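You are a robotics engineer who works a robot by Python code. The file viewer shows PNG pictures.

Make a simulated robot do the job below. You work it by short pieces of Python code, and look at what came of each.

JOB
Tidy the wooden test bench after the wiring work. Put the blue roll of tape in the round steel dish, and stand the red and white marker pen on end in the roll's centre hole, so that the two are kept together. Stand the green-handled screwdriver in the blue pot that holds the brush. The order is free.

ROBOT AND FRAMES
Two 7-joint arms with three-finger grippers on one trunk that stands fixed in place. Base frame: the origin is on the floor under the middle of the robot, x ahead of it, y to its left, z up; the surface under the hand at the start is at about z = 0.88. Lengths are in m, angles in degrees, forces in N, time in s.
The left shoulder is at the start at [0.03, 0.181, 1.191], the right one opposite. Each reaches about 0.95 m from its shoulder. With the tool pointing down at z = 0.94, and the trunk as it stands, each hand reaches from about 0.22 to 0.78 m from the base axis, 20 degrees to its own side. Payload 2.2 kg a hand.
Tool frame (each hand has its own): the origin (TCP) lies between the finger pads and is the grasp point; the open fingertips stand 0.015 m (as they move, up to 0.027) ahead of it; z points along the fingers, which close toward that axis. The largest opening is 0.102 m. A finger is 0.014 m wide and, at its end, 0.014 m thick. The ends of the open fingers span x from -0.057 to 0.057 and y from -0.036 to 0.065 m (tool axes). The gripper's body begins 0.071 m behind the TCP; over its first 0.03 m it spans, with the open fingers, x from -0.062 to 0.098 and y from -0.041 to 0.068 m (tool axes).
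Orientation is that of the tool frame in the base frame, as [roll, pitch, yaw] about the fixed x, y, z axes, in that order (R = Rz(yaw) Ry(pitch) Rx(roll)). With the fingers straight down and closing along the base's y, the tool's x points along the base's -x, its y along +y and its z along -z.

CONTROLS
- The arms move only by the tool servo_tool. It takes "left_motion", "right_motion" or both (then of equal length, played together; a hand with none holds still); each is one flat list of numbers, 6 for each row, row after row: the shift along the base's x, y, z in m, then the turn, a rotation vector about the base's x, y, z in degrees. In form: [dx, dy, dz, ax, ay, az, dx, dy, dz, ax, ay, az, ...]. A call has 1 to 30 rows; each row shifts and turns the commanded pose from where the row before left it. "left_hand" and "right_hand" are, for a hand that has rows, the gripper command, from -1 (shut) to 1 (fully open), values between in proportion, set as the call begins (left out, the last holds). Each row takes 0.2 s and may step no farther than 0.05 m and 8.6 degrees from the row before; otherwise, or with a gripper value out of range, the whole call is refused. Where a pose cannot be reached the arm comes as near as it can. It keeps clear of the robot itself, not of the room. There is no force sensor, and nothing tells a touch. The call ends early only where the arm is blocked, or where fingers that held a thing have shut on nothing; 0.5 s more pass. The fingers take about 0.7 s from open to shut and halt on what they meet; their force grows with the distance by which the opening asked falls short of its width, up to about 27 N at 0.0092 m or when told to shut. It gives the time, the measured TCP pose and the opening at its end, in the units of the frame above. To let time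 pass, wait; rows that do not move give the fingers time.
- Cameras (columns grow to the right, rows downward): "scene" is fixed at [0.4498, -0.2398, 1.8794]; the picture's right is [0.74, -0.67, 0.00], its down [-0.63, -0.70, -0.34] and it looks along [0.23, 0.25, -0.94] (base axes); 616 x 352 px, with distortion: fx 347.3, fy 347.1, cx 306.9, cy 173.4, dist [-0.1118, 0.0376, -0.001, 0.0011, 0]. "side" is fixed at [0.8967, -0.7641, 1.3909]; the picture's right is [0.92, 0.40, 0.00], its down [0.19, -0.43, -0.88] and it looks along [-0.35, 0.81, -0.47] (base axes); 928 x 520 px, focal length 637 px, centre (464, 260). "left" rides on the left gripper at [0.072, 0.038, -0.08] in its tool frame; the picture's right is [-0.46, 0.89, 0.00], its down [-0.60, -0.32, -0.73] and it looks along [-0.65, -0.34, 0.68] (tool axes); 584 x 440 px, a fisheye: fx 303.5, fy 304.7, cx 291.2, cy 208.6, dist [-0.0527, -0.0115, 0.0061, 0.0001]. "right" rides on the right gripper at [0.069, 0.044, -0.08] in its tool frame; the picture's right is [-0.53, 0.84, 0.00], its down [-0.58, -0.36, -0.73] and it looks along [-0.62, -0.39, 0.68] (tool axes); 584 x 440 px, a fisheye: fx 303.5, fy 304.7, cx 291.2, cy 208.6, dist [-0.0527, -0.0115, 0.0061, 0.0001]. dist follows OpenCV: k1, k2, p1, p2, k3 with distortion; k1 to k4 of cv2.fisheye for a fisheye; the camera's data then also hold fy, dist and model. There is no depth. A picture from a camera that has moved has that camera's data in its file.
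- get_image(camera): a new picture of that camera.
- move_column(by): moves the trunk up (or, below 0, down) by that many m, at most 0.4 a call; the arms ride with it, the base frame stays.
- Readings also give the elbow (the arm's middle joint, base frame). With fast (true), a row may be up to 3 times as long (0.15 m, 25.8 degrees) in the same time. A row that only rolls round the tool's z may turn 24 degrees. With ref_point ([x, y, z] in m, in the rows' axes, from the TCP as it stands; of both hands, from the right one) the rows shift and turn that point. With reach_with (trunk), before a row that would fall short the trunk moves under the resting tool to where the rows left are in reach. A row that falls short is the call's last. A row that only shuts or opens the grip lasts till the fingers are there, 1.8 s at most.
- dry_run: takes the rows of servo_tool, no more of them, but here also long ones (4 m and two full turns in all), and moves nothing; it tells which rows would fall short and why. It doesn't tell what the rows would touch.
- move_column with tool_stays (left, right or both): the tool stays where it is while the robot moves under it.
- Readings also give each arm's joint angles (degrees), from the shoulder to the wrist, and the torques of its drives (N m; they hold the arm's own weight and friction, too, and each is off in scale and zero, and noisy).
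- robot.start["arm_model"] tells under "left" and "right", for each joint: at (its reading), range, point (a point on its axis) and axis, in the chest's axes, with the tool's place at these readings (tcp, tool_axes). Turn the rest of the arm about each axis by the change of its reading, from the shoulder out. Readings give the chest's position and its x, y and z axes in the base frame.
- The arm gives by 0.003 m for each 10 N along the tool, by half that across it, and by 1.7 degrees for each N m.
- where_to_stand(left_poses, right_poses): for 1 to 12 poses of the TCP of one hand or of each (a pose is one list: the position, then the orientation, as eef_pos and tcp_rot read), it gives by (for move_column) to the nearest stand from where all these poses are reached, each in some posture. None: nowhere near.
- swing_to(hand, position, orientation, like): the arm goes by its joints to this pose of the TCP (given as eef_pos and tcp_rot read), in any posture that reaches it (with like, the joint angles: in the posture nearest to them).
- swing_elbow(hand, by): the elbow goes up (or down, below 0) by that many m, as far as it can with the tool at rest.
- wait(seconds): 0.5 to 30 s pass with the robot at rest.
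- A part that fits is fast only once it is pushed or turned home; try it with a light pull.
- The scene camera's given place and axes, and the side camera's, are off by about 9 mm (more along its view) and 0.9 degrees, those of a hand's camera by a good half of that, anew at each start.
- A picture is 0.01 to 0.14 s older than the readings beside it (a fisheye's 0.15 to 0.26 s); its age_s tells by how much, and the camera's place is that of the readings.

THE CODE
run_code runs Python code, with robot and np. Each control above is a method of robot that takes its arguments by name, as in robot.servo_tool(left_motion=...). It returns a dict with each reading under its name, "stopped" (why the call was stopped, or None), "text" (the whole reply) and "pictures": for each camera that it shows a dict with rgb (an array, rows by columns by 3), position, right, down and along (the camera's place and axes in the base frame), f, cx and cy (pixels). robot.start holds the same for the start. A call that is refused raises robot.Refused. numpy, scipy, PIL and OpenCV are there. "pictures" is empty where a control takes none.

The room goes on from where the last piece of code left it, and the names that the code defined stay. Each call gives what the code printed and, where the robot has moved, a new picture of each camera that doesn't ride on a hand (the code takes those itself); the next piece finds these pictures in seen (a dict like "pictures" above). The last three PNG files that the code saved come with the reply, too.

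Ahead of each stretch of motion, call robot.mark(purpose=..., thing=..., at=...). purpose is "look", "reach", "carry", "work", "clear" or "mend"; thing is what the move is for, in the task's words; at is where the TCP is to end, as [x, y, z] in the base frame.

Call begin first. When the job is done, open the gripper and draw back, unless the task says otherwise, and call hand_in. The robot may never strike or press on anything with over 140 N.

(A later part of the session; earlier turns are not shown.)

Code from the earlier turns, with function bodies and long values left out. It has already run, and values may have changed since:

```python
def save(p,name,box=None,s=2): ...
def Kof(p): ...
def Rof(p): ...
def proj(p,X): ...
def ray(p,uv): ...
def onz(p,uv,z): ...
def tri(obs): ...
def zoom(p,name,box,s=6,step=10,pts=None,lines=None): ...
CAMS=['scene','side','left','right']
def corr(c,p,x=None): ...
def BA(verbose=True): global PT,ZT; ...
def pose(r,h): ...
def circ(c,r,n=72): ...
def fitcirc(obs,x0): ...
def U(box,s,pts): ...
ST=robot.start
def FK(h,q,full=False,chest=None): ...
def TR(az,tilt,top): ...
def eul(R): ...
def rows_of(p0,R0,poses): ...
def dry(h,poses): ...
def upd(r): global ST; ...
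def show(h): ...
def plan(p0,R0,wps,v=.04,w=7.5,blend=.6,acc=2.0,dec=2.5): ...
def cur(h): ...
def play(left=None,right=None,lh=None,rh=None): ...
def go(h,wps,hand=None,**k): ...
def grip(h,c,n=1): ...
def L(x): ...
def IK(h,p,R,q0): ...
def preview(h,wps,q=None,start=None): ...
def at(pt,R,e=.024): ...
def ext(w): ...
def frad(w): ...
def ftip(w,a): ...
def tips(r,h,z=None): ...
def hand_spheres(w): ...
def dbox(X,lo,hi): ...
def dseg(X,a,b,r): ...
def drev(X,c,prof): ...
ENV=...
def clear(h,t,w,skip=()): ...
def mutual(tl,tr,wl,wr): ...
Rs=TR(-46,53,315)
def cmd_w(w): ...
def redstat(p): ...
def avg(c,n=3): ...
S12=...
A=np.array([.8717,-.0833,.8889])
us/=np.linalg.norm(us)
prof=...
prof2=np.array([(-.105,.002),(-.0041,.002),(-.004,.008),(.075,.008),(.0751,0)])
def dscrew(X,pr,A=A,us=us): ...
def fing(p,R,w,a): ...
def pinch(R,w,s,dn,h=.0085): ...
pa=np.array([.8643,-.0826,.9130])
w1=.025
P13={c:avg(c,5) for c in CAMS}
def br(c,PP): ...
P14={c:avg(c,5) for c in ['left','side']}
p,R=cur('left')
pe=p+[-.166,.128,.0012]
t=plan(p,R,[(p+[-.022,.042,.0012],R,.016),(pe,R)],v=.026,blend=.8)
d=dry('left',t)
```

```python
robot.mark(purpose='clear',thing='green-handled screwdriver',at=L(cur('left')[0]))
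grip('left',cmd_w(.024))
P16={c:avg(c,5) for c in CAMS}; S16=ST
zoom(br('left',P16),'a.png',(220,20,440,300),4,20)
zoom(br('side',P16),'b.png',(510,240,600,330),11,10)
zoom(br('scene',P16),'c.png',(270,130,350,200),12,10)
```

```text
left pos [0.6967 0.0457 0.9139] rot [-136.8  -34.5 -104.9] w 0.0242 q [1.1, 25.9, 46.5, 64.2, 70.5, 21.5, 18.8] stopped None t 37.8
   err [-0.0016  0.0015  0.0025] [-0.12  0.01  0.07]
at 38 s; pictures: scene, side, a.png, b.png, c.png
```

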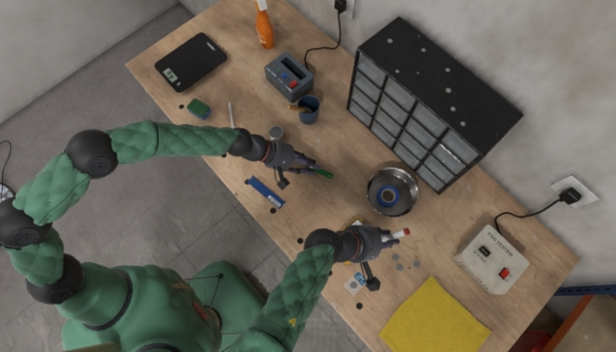

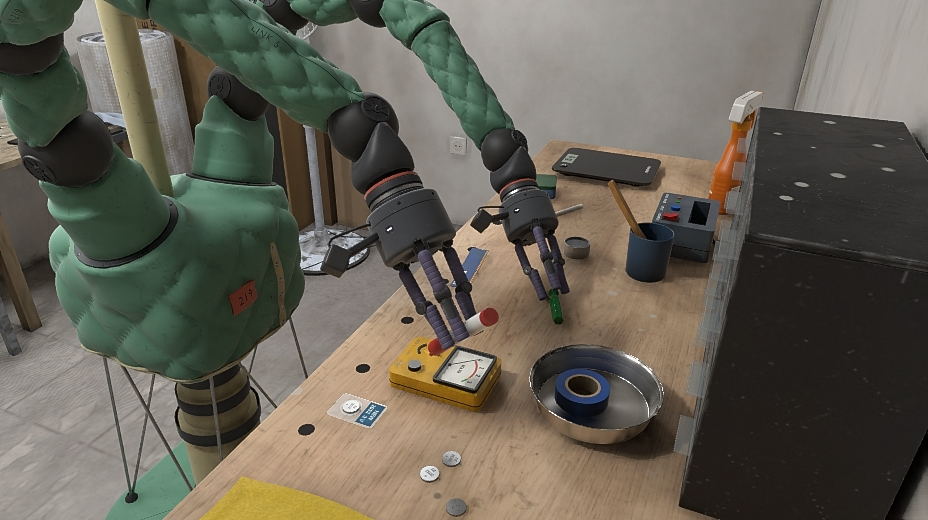

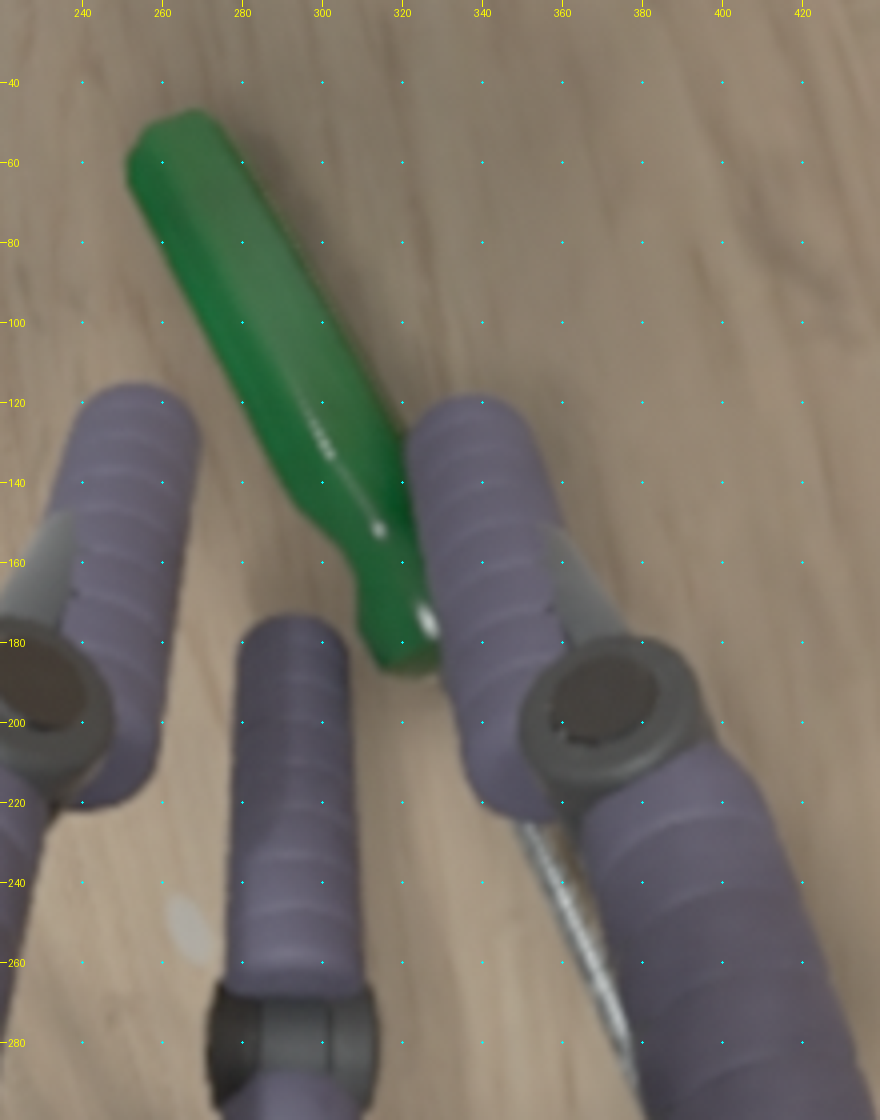

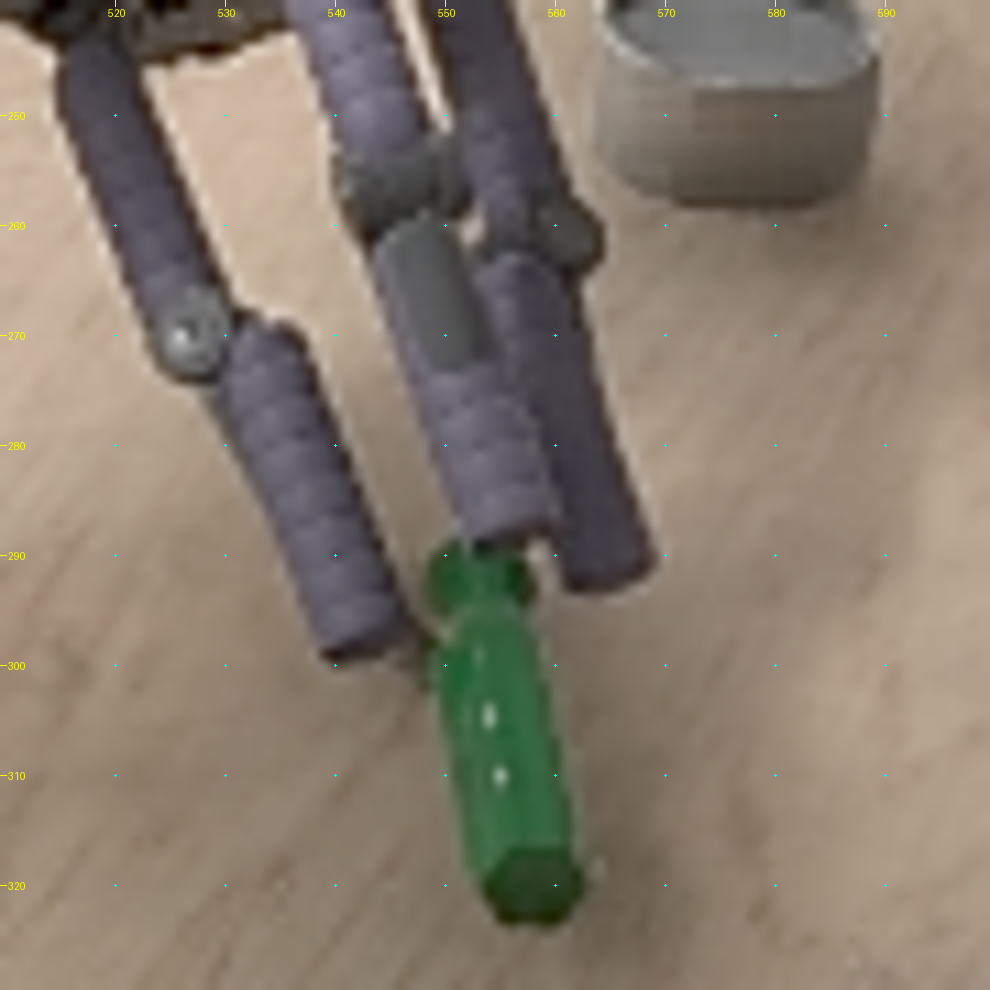

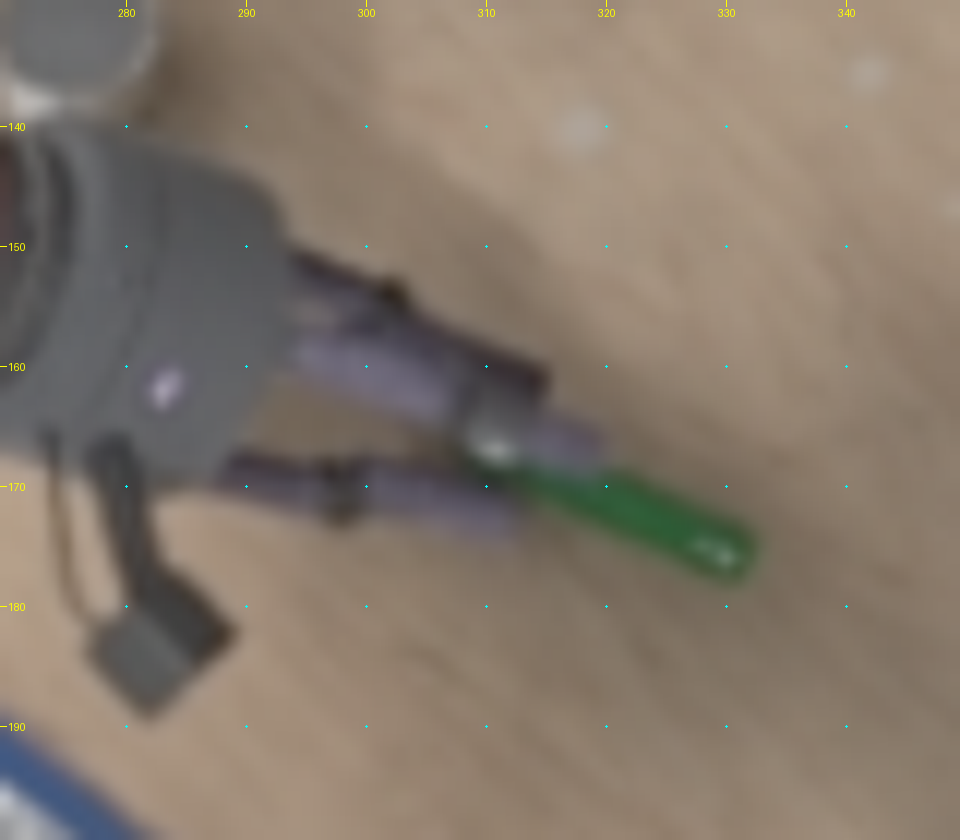

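```python
cs,cl,cc=[corr(c,P16[c]) for c in('side','left','scene')]
butt,e=tri([(cs,U((510,240),11,[(534,886)])[0]),(cc,U((270,130),12,[(748,560)])[0]),(cl,U((220,20),4,[(168,135)])[0])]); print(butt,e)
col,e=tri([(cs,U((510,240),11,[(480,580)])[0]),(cl,U((220,20),4,[(408,628)])[0])]); print(col,e)
print(onz(cl,U((220,20),4,[(625,1045)])[0],.888))
u2=butt-col; u2[2]=0; u2/=np.linalg.norm(u2); n2=np.array([-u2[1],u2[0],0]); az2=np.degrees(np.arctan2(u2[1],u2[0]))
Rg2=TR(az2,0,300); pg2=col+u2*.038-n2*.005; pg2[2]=.9075
p,R=cur('left')
t=plan(p,R,[(p+[-.002,.002,.022],R,.022),(pg2+[-.004,.002,.024],Rg2),(pg2,Rg2,.016)],w=8.2,acc=1.2)
print(az2,pg2,len(t)); clear('left',t,.052); mutual(t,[cur('right')],.052,.024)
print([[round(float(dscrew(fing(p,R,.052,a),prof2,col,u2)[0]-.007),3) for p,R in t] for a in (90,210,330)])
d=dry('left',t); print(d); preview('left',[(pg2,Rg2)])
if 'every row' in d:
    robot.mark(purpose='reach',thing='green-handled screwdriver',at=L(pg2))
    play(left=t,lh=cmd_w(.052))
    P17={c:avg(c,4) for c in CAMS}; S17=ST; print(ST['left_joint torques'])
    zoom(br('left',P17),'a.png',(0,0,584,440),2,40,pts=list(tips(ST,'left')),lines=[np.linspace(butt,col-u2*.105,30)])
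    zoom(br('side',P17),'b.png',(510,240,600,330),11,10,pts=list(tips(ST,'left')))
```

```text
[ 0.7325 -0.0226  0.888 ] [array([-0.1, -0.1]), array([0.1, 0.1]), array([0.1, 0.7])]
[0.7056 0.0455 0.8895] [array([ 0.3, -0.3]), array([ 1., -1.])]
[0.6854 0.0935 0.888 ]
-68.42235559829524 [0.7149 0.0083 0.9075] 13
left {'table': (-0.0014, 'f90', 12)}
hands [0.18 0.18 0.17 0.17 0.16 0.16 0.15 0.14 0.14 0.13 0.13 0.14 0.14]
[[0.015, 0.017, 0.018, 0.019, 0.019, 0.019, 0.018, 0.018, 0.018, 0.017, 0.011, 0.007, 0.007], [0.014, 0.02, 0.021, 0.021, 0.021, 0.021, 0.021, 0.021, 0.02, 0.018, 0.014, 0.014, 0.014], [0.029, 0.039, 0.038, 0.034, 0.031, 0.027, 0.024, 0.022, 0.02, 0.017, 0.01, 0.007, 0.007]]
every row is in reach
[0.715 0.008 0.908] [-15.  74.  -3.  41. -20.  74.  73.] err 0.00 maxstep 30 wrist [0.711 0.008 1.139] elbow [0.39 0.12 1.2 ]
left pos [0.7131 0.0086 0.9093] rot [ 179.9    0.  -128.4] w 0.0521 q [-14.7, 71.0, 1.7, 39.2, -20.2, 74.2, 72.9] stopped None t 41.5
   err [-0.0018  0.0003  0.0018] [0.06 0.08 0.02]
[-10.02, -27.95, -16.45, -7.96, 0.04, 0.08, 0.32]
at 41 s; pictures: scene, side, a.png, b.png
```

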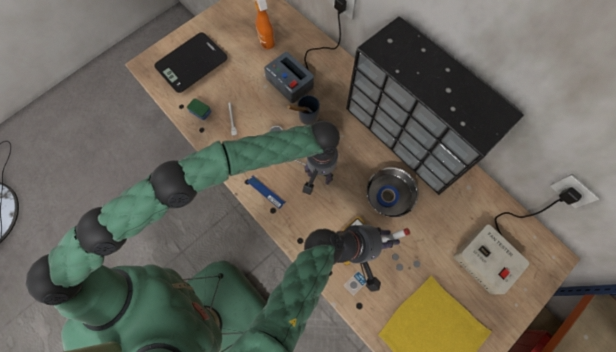

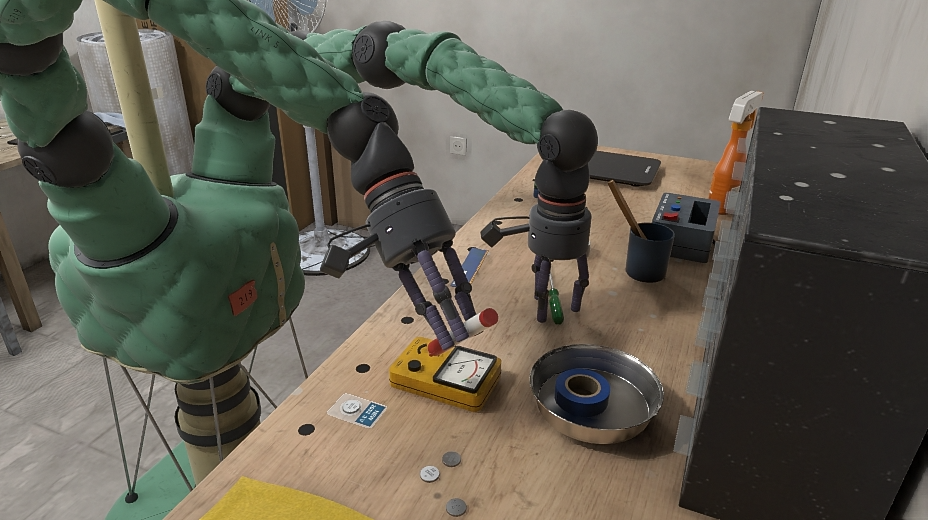

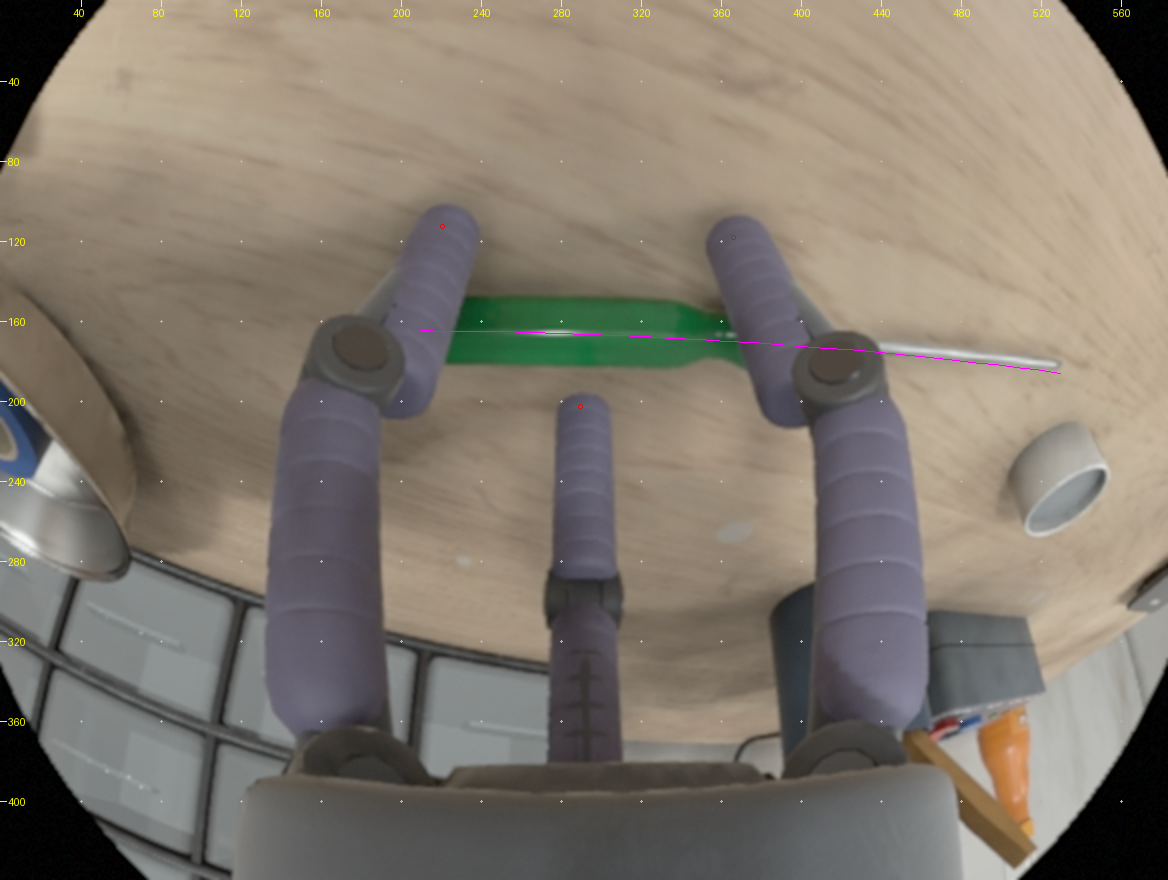

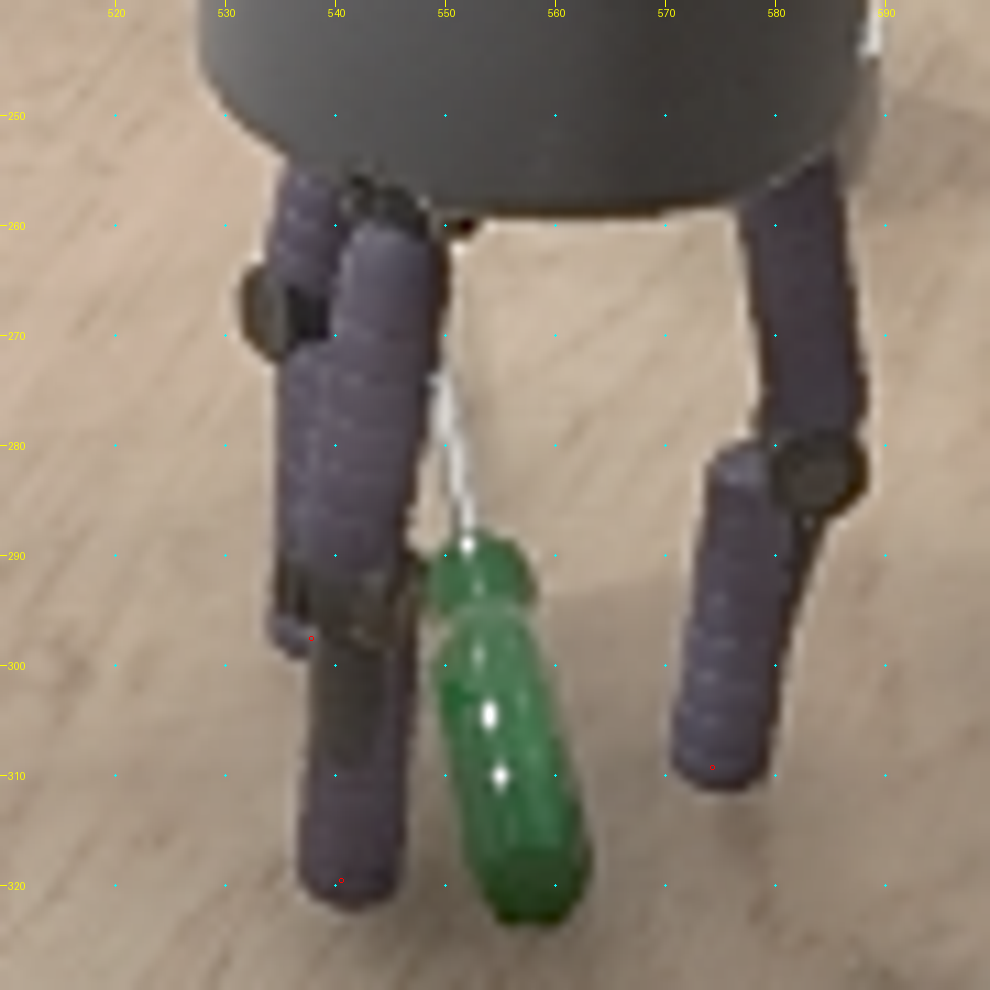

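```python
p,R=cur('left')
play(left=[(p+u2*.0015+n2*.0005+[0,0,-.0016],R)]*4,lh=-1)
print(ST['left_joint torques'])
P18={c:avg(c,4) for c in CAMS}; S18=ST
zoom(br('left',P18),'a.png',(180,80,560,260),4,20,pts=list(tips(ST,'left')),lines=[np.linspace(butt,col-u2*.105,30)])
zoom(br('side',P18),'b.png',(510,240,600,330),11,10,pts=list(tips(ST,'left')))
zoom(br('scene',P16),'c.png',(280,85,330,130),20,10)
```

```text
left pos [0.7147 0.009  0.9074] rot [ 179.8    0.  -128.5] w 0.0226 q [-14.7, 71.6, 1.4, 38.4, -20.2, 74.8, 72.8] stopped None t 42.6
   err [-0.0012  0.0019  0.0015] [ 0.12  0.16 -0.08]
[-10.48, -28.36, -16.73, -7.64, 0.1, 0.19, 0.34]
at 43 s; pictures: scene, side, a.png, b.png, c.png
```

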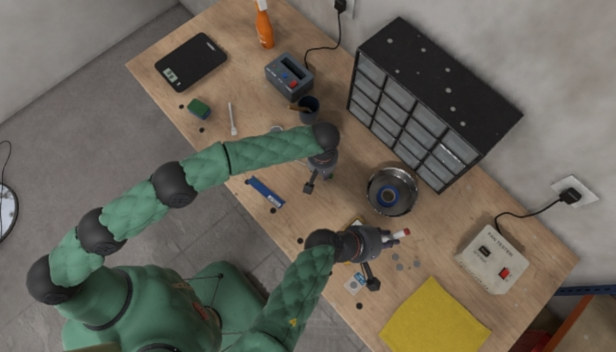

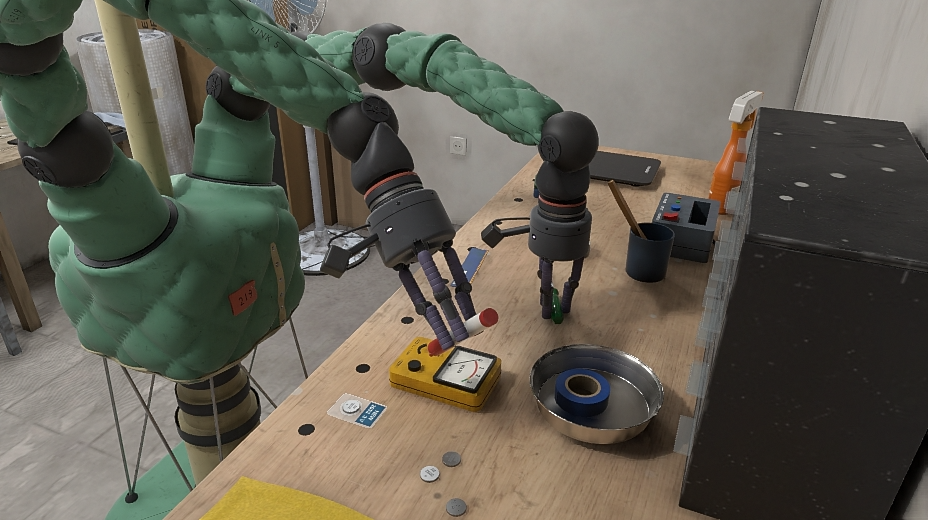

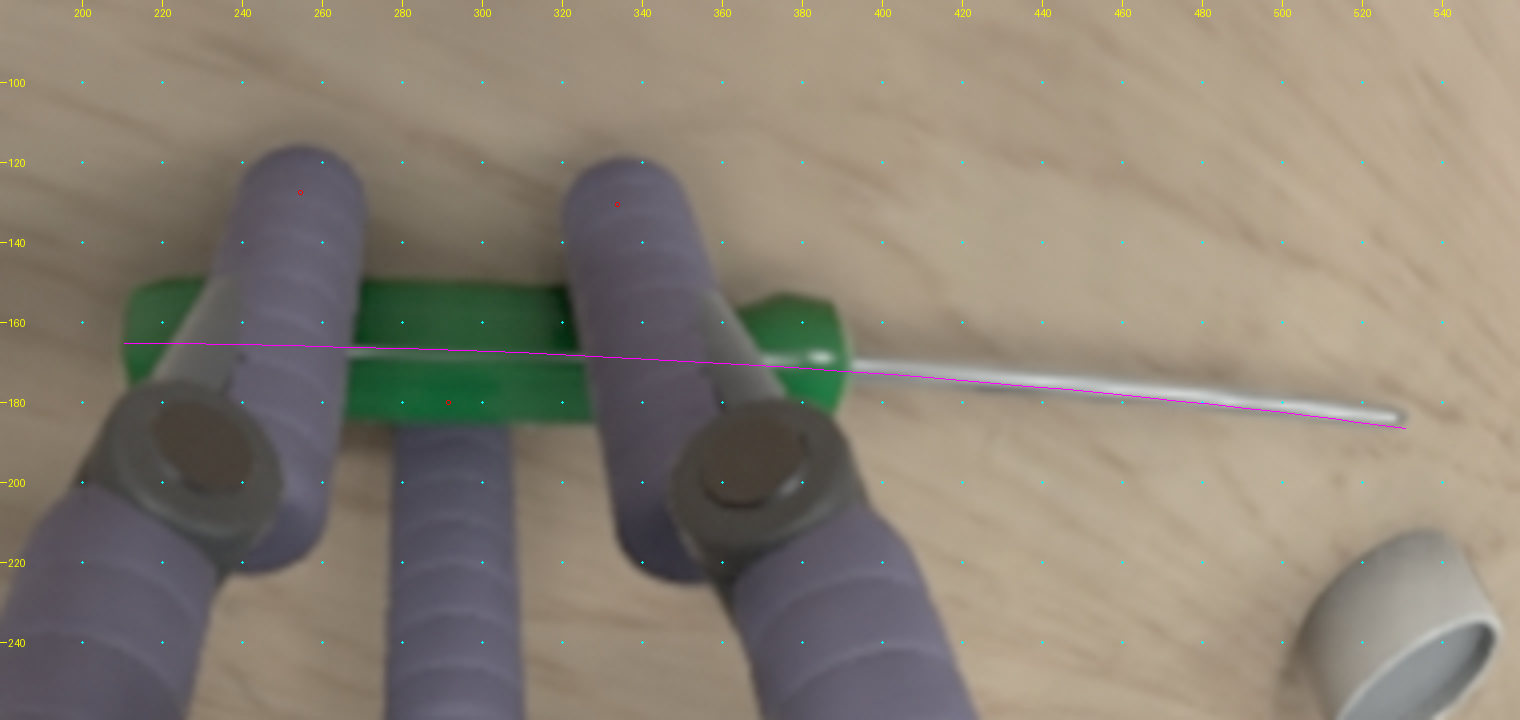

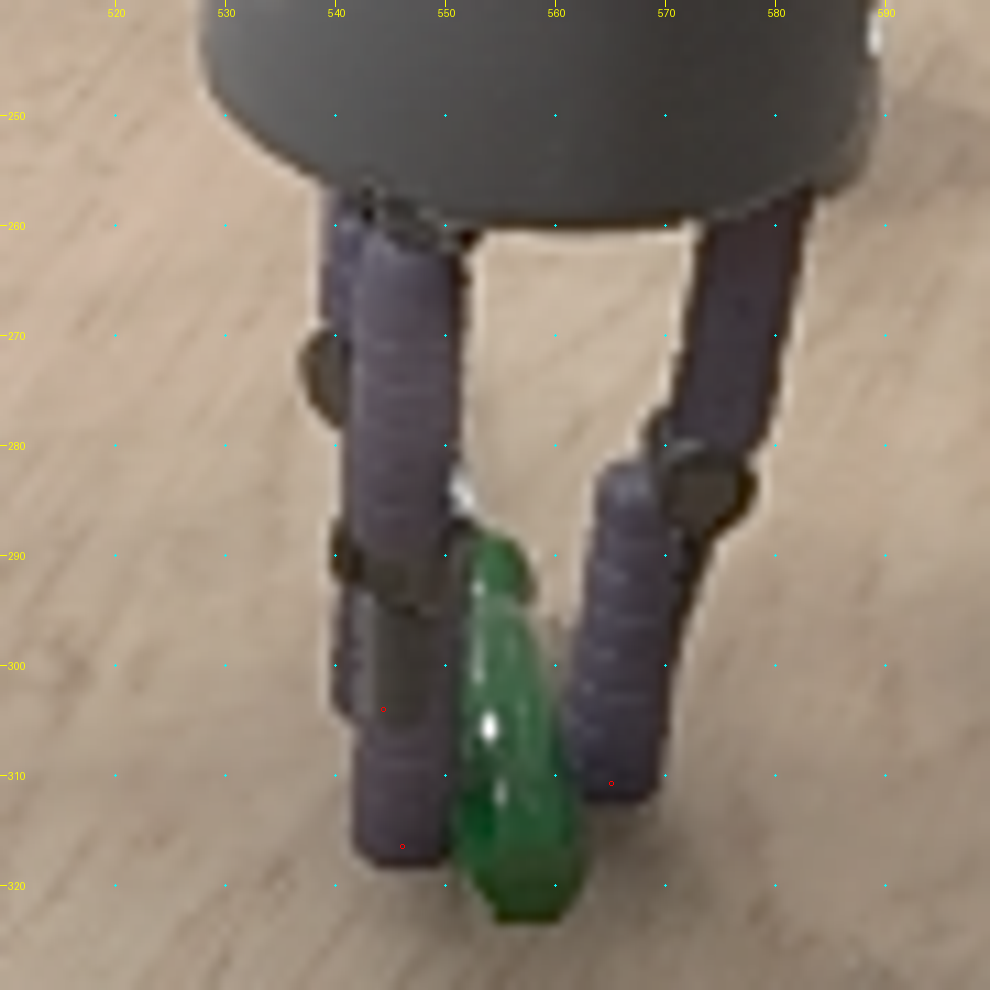

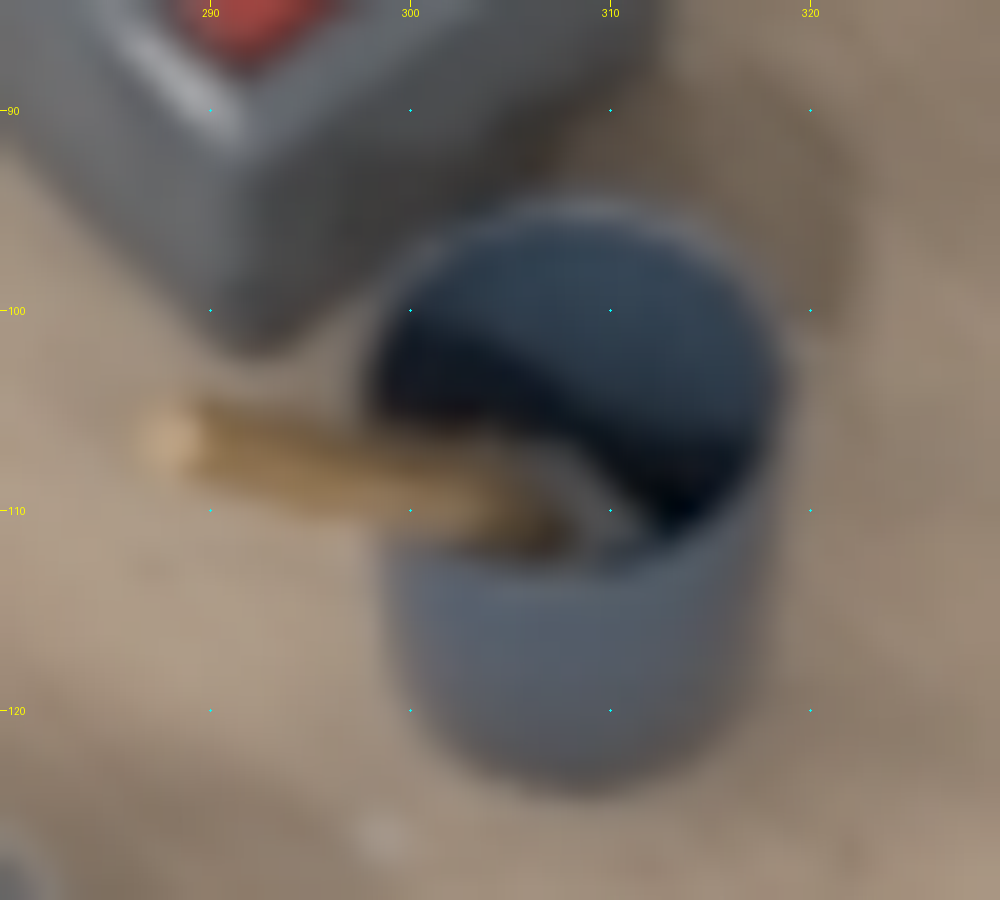

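```python
pL,RL=pose(S18,'left'); cl=corr('left',P18['left'])
tipw=onz(cl,(531.3,183.8),.888); buttw=onz(cl,(212.5,166),.888); print(tipw,buttw,np.linalg.norm(tipw-buttw))
tip_t=RL.T@(tipw-pL); butt_t=RL.T@(buttw-pL); print(tip_t,butt_t)
robot.mark(purpose='carry',thing='green-handled screwdriver',at=[.86,.17,1.017])
p,R=cur('left')
go('left',[(p+[0,0.002,.026],R)],v=.016,acc=1.5,dec=1.5)
P19={c:avg(c,4) for c in ['left','side']}; S19=ST
zoom(br('left',P19),'a.png',(180,80,560,260),4,20,pts=list(tips(ST,'left')))
```

```text
[0.6656 0.1437 0.888 ] [ 0.7325 -0.0218  0.888 ] 0.17844795373401948
[-0.0749  0.1222  0.0198] [ 0.013  -0.0332  0.0193]
left pos [0.7157 0.0101 0.9335] rot [ 179.8    0.  -128.5] w 0.0226 q [-15.3, 70.9, 0.2, 37.5, -19.9, 77.6, 72.3] stopped None t 43.7
   err [-0.0002  0.001   0.0016] [ 0.12  0.16 -0.08]
at 44 s; pictures: scene, side, a.png
```

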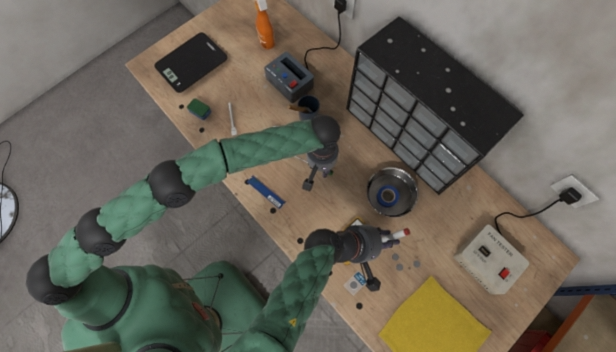

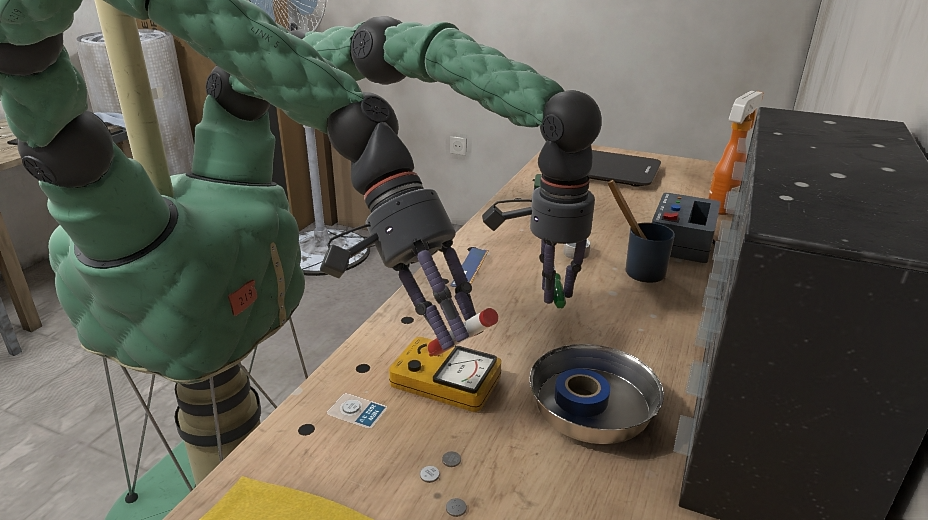

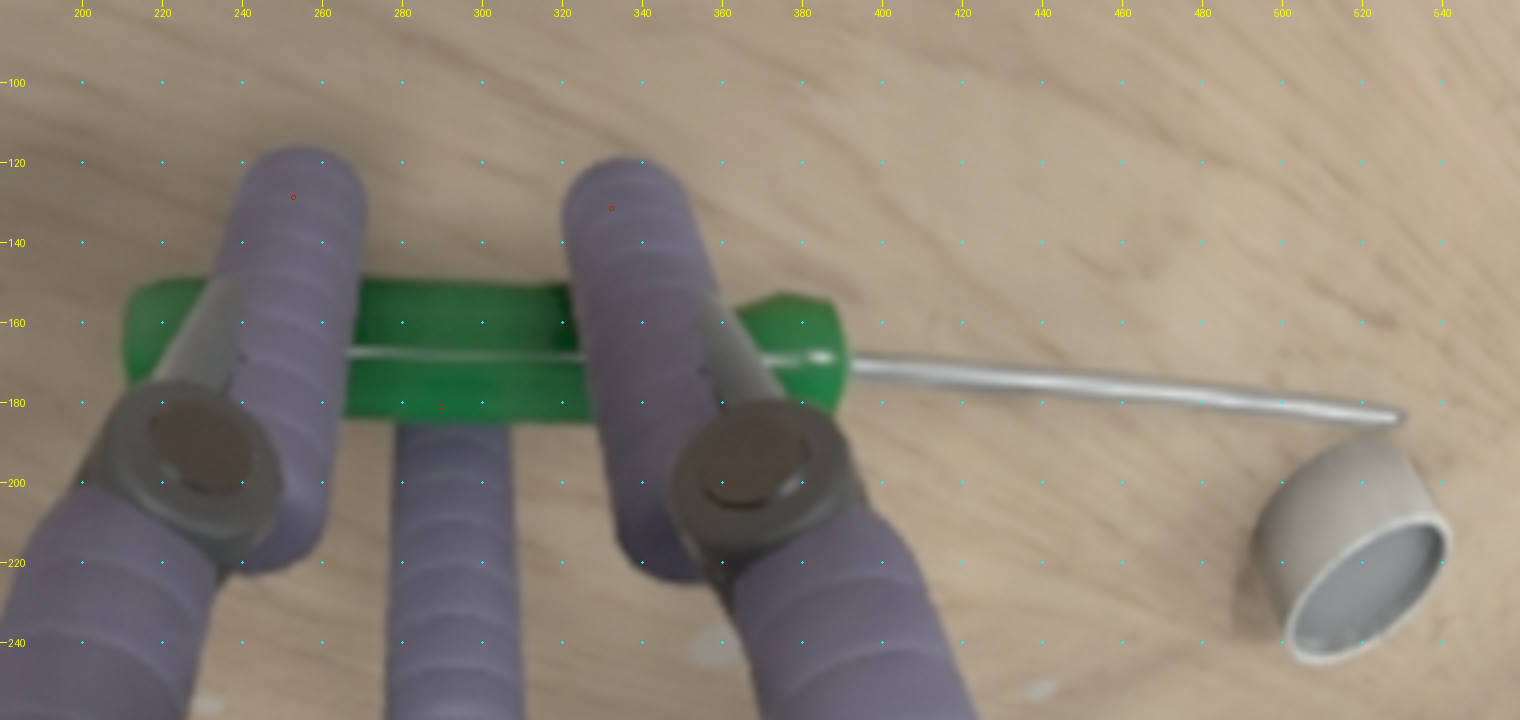

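```python
def held(end_t,other_t,endw,d,az):
    """tool pose that puts a held rod's end at endw, its axis along d, the fingers pointing toward azimuth az"""
    a=other_t-end_t; a=a/np.linalg.norm(a); z=np.array([0,0,1.]); z=z-a*(z@a); z/=np.linalg.norm(z)
    d=np.array(d,float); d/=np.linalg.norm(d); f=np.array([np.cos(np.radians(az)),np.sin(np.radians(az)),0]); f[2]=-(f@d)/d[2]; f/=np.linalg.norm(f)
    R=np.c_[d,f,np.cross(d,f)]@np.c_[a,z,np.cross(a,z)].T
    return np.array(endw)-R@end_t,R
def lean(deg,az=0): l,a=np.radians([deg,az]); return [np.sin(l)*np.cos(a),np.sin(l)*np.sin(a),np.cos(l)]
def rodclear(t,a,b,r):
    o={}
    for i,(p,R) in enumerate(t):
        X=p+np.linspace(a,b,60)@R.T
        for n,f in ENV.items():
            d=float(f(X).min()-r)
            if n not in o or d<o[n][0]: o[n]=(round(d,4),i)
    print('rod',{k:v for k,v in o.items() if v[0]<.06})
hov=held(tip_t,butt_t,[.823,.160,.968],lean(14),-42)
midi=held(tip_t,butt_t,[.812,.160,.925],lean(23),-40)
fin=held(tip_t,butt_t,[.798,.1625,.886],lean(32),-38)
p,R=cur('left')
t=plan(p,R,[(np.array([.755,.02,1.03]),TR(-58,30,300)),(hov[0]+[-.005,-.045,.012],held(tip_t,butt_t,[0,0,0],lean(20,-25),-45)[1]),hov+(.028,)],v=.04,w=7,blend=.8)
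clear('left',t,.023); rodclear(t,tip_t,butt_t,.003); mutual(t,[cur('right')],.023,.023)
t2=plan(*hov,[midi,fin],v=.015); clear('left',t2,.023); clear('left',[fin],.05); rodclear(t2,tip_t,butt_t,.002)
print(np.array([p+R@tip_t for p,R in t])); print(dry('left',t+t2)); preview('left',[t[4],t[8],hov,fin])
```

```text
left {'table': (0.0268, 'f90', 0), 'cab': (0.0488, 'f210', 11)}
rod {'table': (0.0294, 0), 'cab': (0.0511, 11), 'pot': (0.0134, 13), 'brush': (0.03, 14), 'tin': (0.0342, 0)}
hands [0.13 0.14 0.14 0.15 0.16 0.18 0.2  0.21 0.23 0.25 0.27 0.28 0.31 0.32 0.32]
left {'cab': (0.0454, 'f330', 8), 'pot': (0.0372, 'f90', 8), 'brush': (0.0188, 'body', 8), 'psu': (0.0465, 'box', 8)}
left {'cab': (0.0399, 'f330', 0), 'pot': (0.0287, 'f90', 0), 'brush': (0.0188, 'body', 0), 'psu': (0.0465, 'box', 0)}
rod {'table': (0.003, 8), 'cab': (0.054, 8), 'pot': (0.0, 8), 'brush': (0.0076, 8)}
[[0.6678 0.1432 0.9134]
 [0.6715 0.1412 0.9173]
 [0.6773 0.1371 0.9229]
 [0.6842 0.1314 0.9291]
 [0.6926 0.1255 0.9356]
 [0.7035 0.123  0.9408]
 [0.7171 0.125  0.9446]
 [0.7325 0.128  0.9487]
 [0.7492 0.1304 0.9542]
 [0.7669 0.1323 0.9613]
 [0.7852 0.1343 0.9695]
 [0.8021 0.1388 0.975 ]
 [0.8148 0.1491 0.9729]
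 [0.821  0.1572 0.9693]
 [0.823  0.16   0.968 ]]
every row is in reach
[0.75  0.02  1.016] [-10.  57.  -2.  53.   0.  58.  68.] err 0.00 maxstep 6 wrist [0.695 0.105 1.225] elbow [0.36 0.19 1.28]
[0.797 0.074 1.079] [-1. 51. -2. 60. 31. 43. 49.] err 0.00 maxstep 9 wrist [0.681 0.213 1.224] elbow [0.34 0.25 1.29]
[0.84  0.169 1.111] [10. 51. -1. 62. 79. 43. 14.] err 0.00 maxstep 10 wrist [0.67  0.319 1.157] elbow [0.34 0.3  1.27]
[0.858 0.169 1.018] [ 8. 59. -2. 57. 57. 34. 43.] err 0.00 maxstep 12 wrist [0.693 0.295 1.122] elbow [0.36 0.28 1.23]
at 44 s; pictures: scene, side
```

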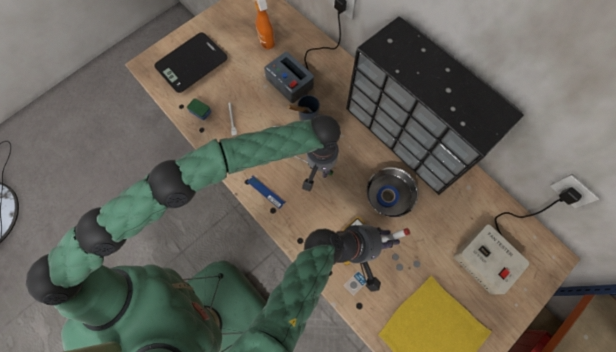

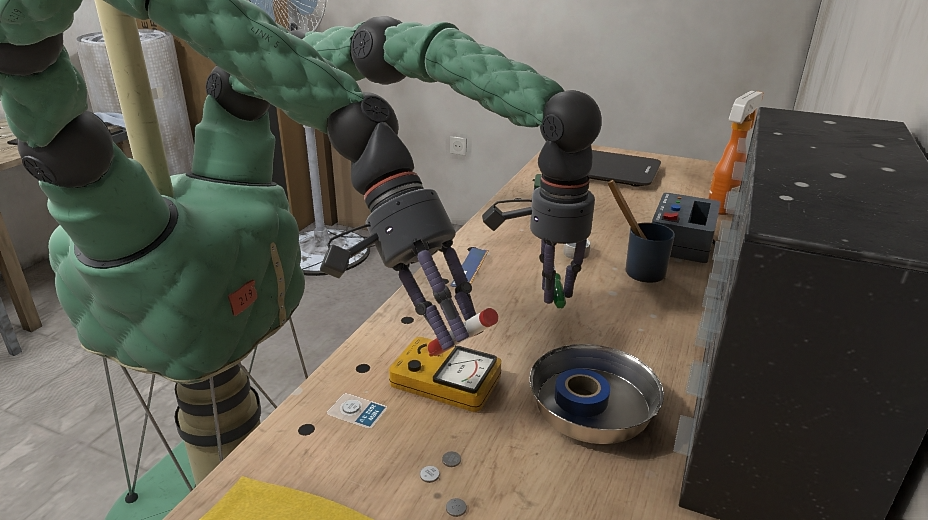

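```python
play(left=t)
P20={c:avg(c,6) for c in CAMS}; S20=ST
p,R=pose(ST,'left'); rod=[p+np.linspace(tip_t,butt_t,20)@R.T]; print(rod[0][0])
PC=np.array([.8197,.1798,.9553]); potl=[circ(PC,.0332),circ([PC[0],PC[1],.884],.031)]
zoom(br('left',P20),'a.png',(0,0,584,440),2,40,pts=[rod[0][0]],lines=potl)
zoom(br('side',P20),'b.png',(580,100,740,290),6,20,pts=[rod[0][0]],lines=potl)
pc=corr('left',P20['left']); pc['rgb']=255*(pc['rgb']/255)**.45
zoom(pc,'c.png',(470,130,584,290),7,20)
```

```text
left pos [0.8399 0.1704 1.1139] rot [-103.9  -37.9 -123.1] w 0.0226 q [9.4, 43.1, 16.4, 51.1, 77.3, 42.8, 16.7] stopped None t 47.8
   err [-0.0004  0.0014  0.0026] [0.23 0.14 0.27]
[0.8223 0.1619 0.9706]
at 48 s; pictures: scene, side, a.png, b.png, c.png
```

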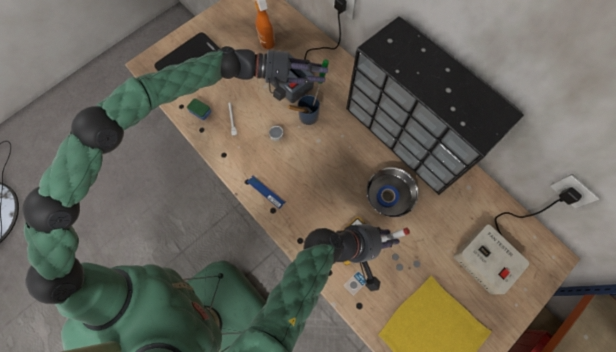

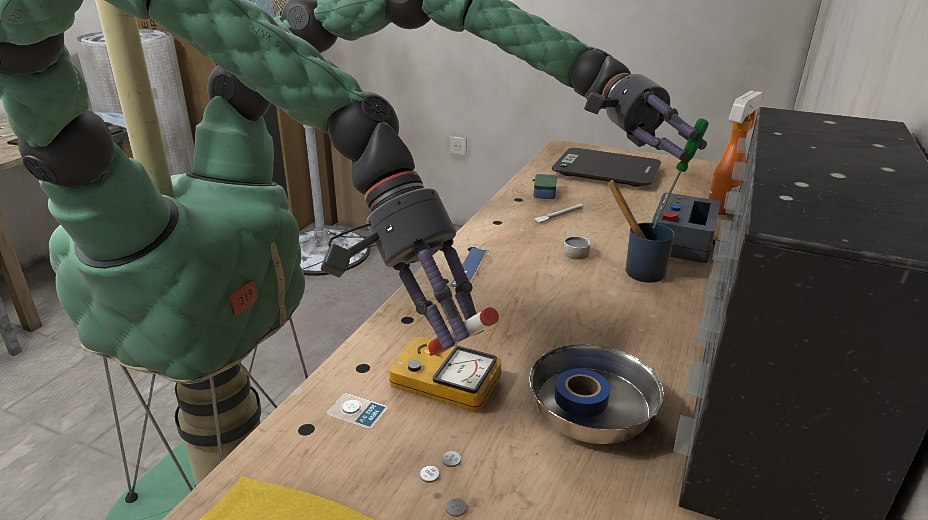

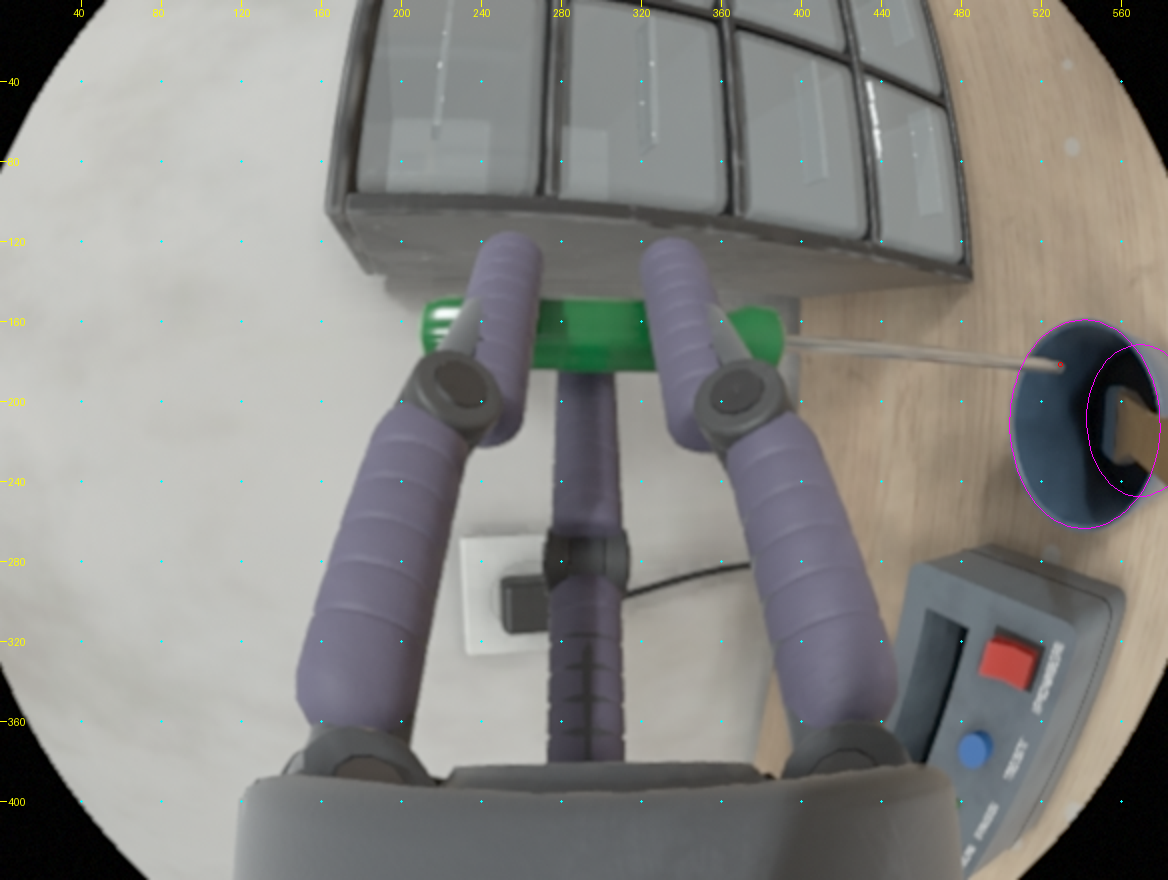

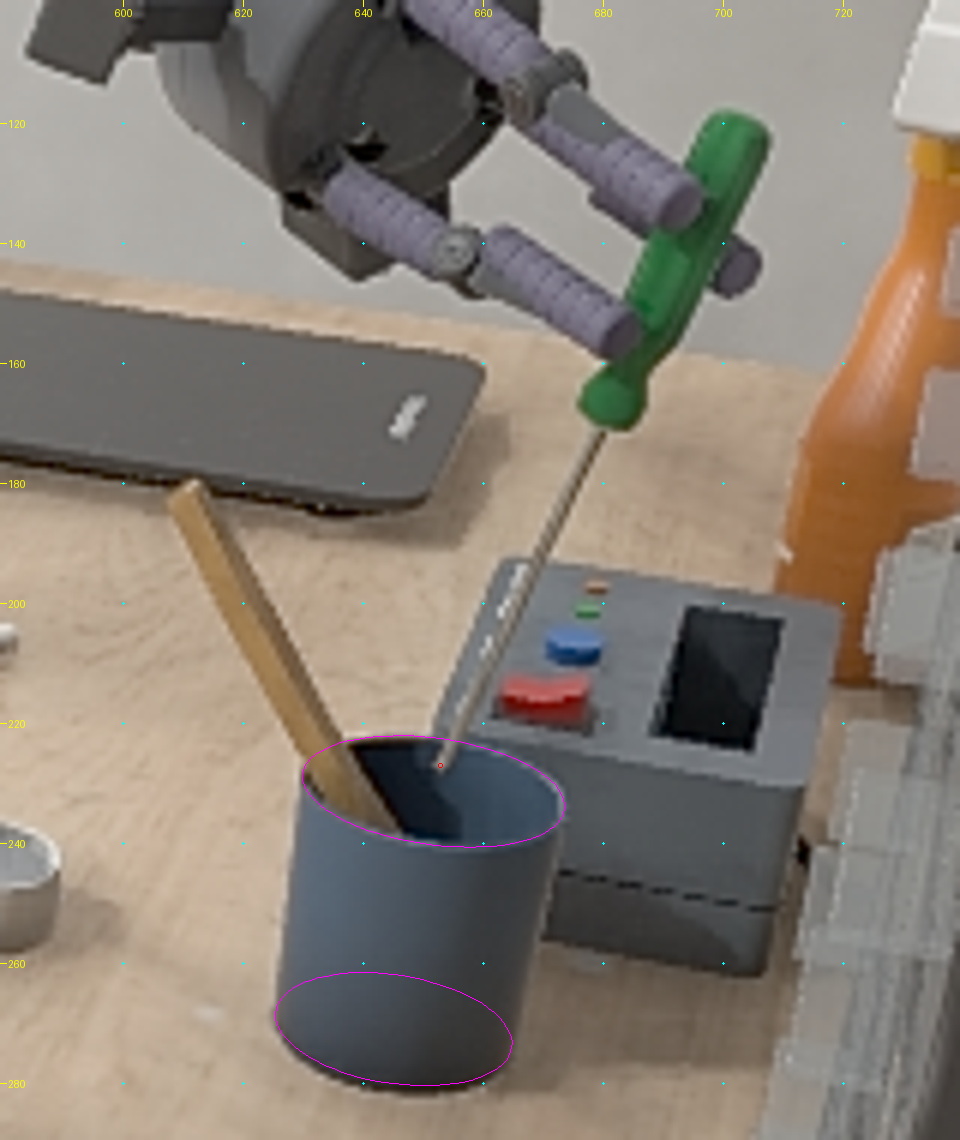

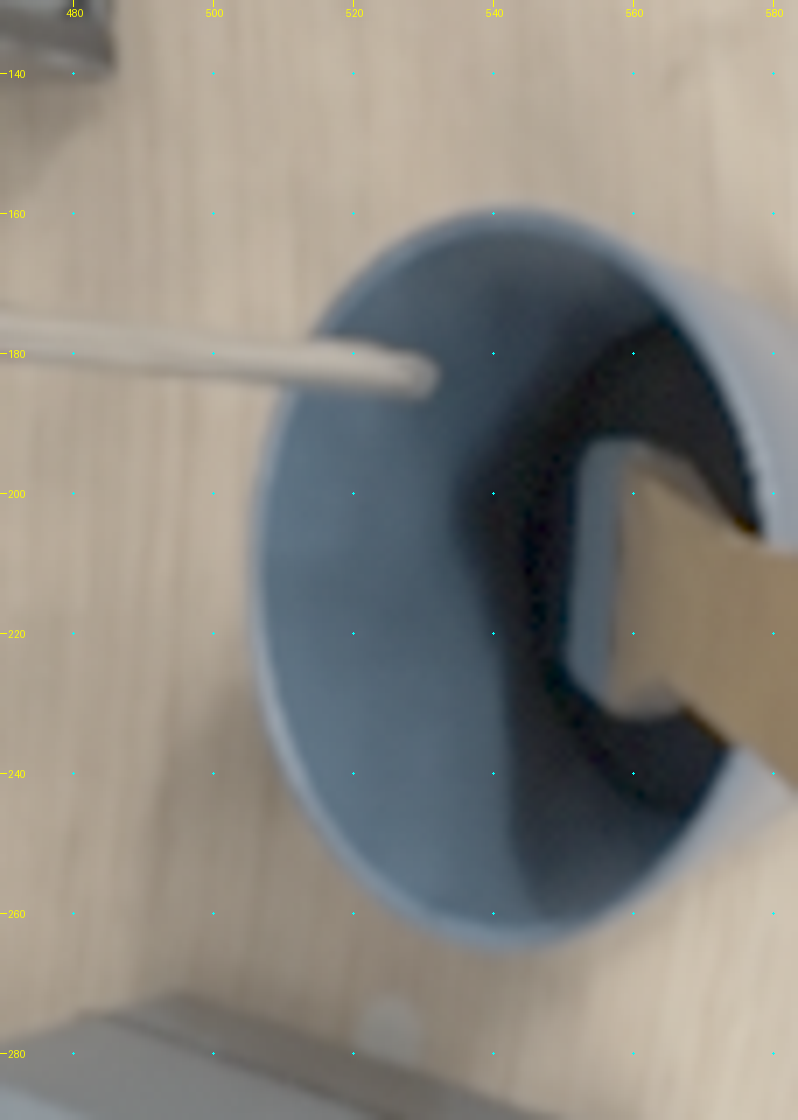

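```python
cl=corr('left',P20['left']); print(onz(cl,(558,192.3),.926),onz(cl,(558,231.5),.926))
off=np.array([0,-.0012,-.001])
midi=held(tip_t,butt_t,np.array([.812,.1595,.927])+off,lean(22),-42)
fin=held(tip_t,butt_t,np.array([.7992,.1622,.8865])+off,lean(31,-1),-42)
t2=plan(*cur('left'),[midi,fin+(.011,)],v=.016); clear('left',t2,.023); rodclear(t2,tip_t,butt_t,.002)
robot.mark(purpose='carry',thing='green-handled screwdriver',at=L(fin[0]))
play(left=t2)
P21={c:avg(c,6) for c in CAMS}; S21=ST; print(ST['left_joint torques'])
p,R=pose(ST,'left'); rod=[p+np.linspace(tip_t,butt_t,20)@R.T]; print(rod[0][0])
zoom(br('left',P21),'a.png',(0,0,584,440),2,40,pts=[rod[0][0]],lines=potl)
zoom(br('side',P21),'b.png',(580,100,740,290),6,20,pts=rod[0],lines=potl)
pc=corr('left',P21['left']); pc['rgb']=255*(pc['rgb']/255)**.5
zoom(pc,'c.png',(380,110,584,300),6,20,pts=rod[0])
```

```text
[0.8172 0.1665 0.926 ] [0.8141 0.1937 0.926 ]
left {'cab': (0.0451, 'f330', 9), 'pot': (0.0381, 'f90', 9), 'brush': (0.0213, 'body', 9), 'psu': (0.0417, 'box', 9)}
rod {'table': (0.0025, 9), 'cab': (0.052, 9), 'pot': (-0.0005, 9), 'brush': (0.0094, 9)}
left pos [0.8558 0.1686 1.0196] rot [-125.   -43.3 -106.2] w 0.0226 q [9.2, 55.4, 8.5, 46.6, 56.6, 39.5, 42.9] stopped None t 50.3
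   err [-0.0014  0.0011  0.0017] [ 0.25 -0.07  0.11]
[-10.96, -27.6, -17.27, -8.8, 1.04, 0.38, 0.4]
[0.798  0.1625 0.8872]
at 50 s; pictures: scene, side, a.png, b.png, c.png
```

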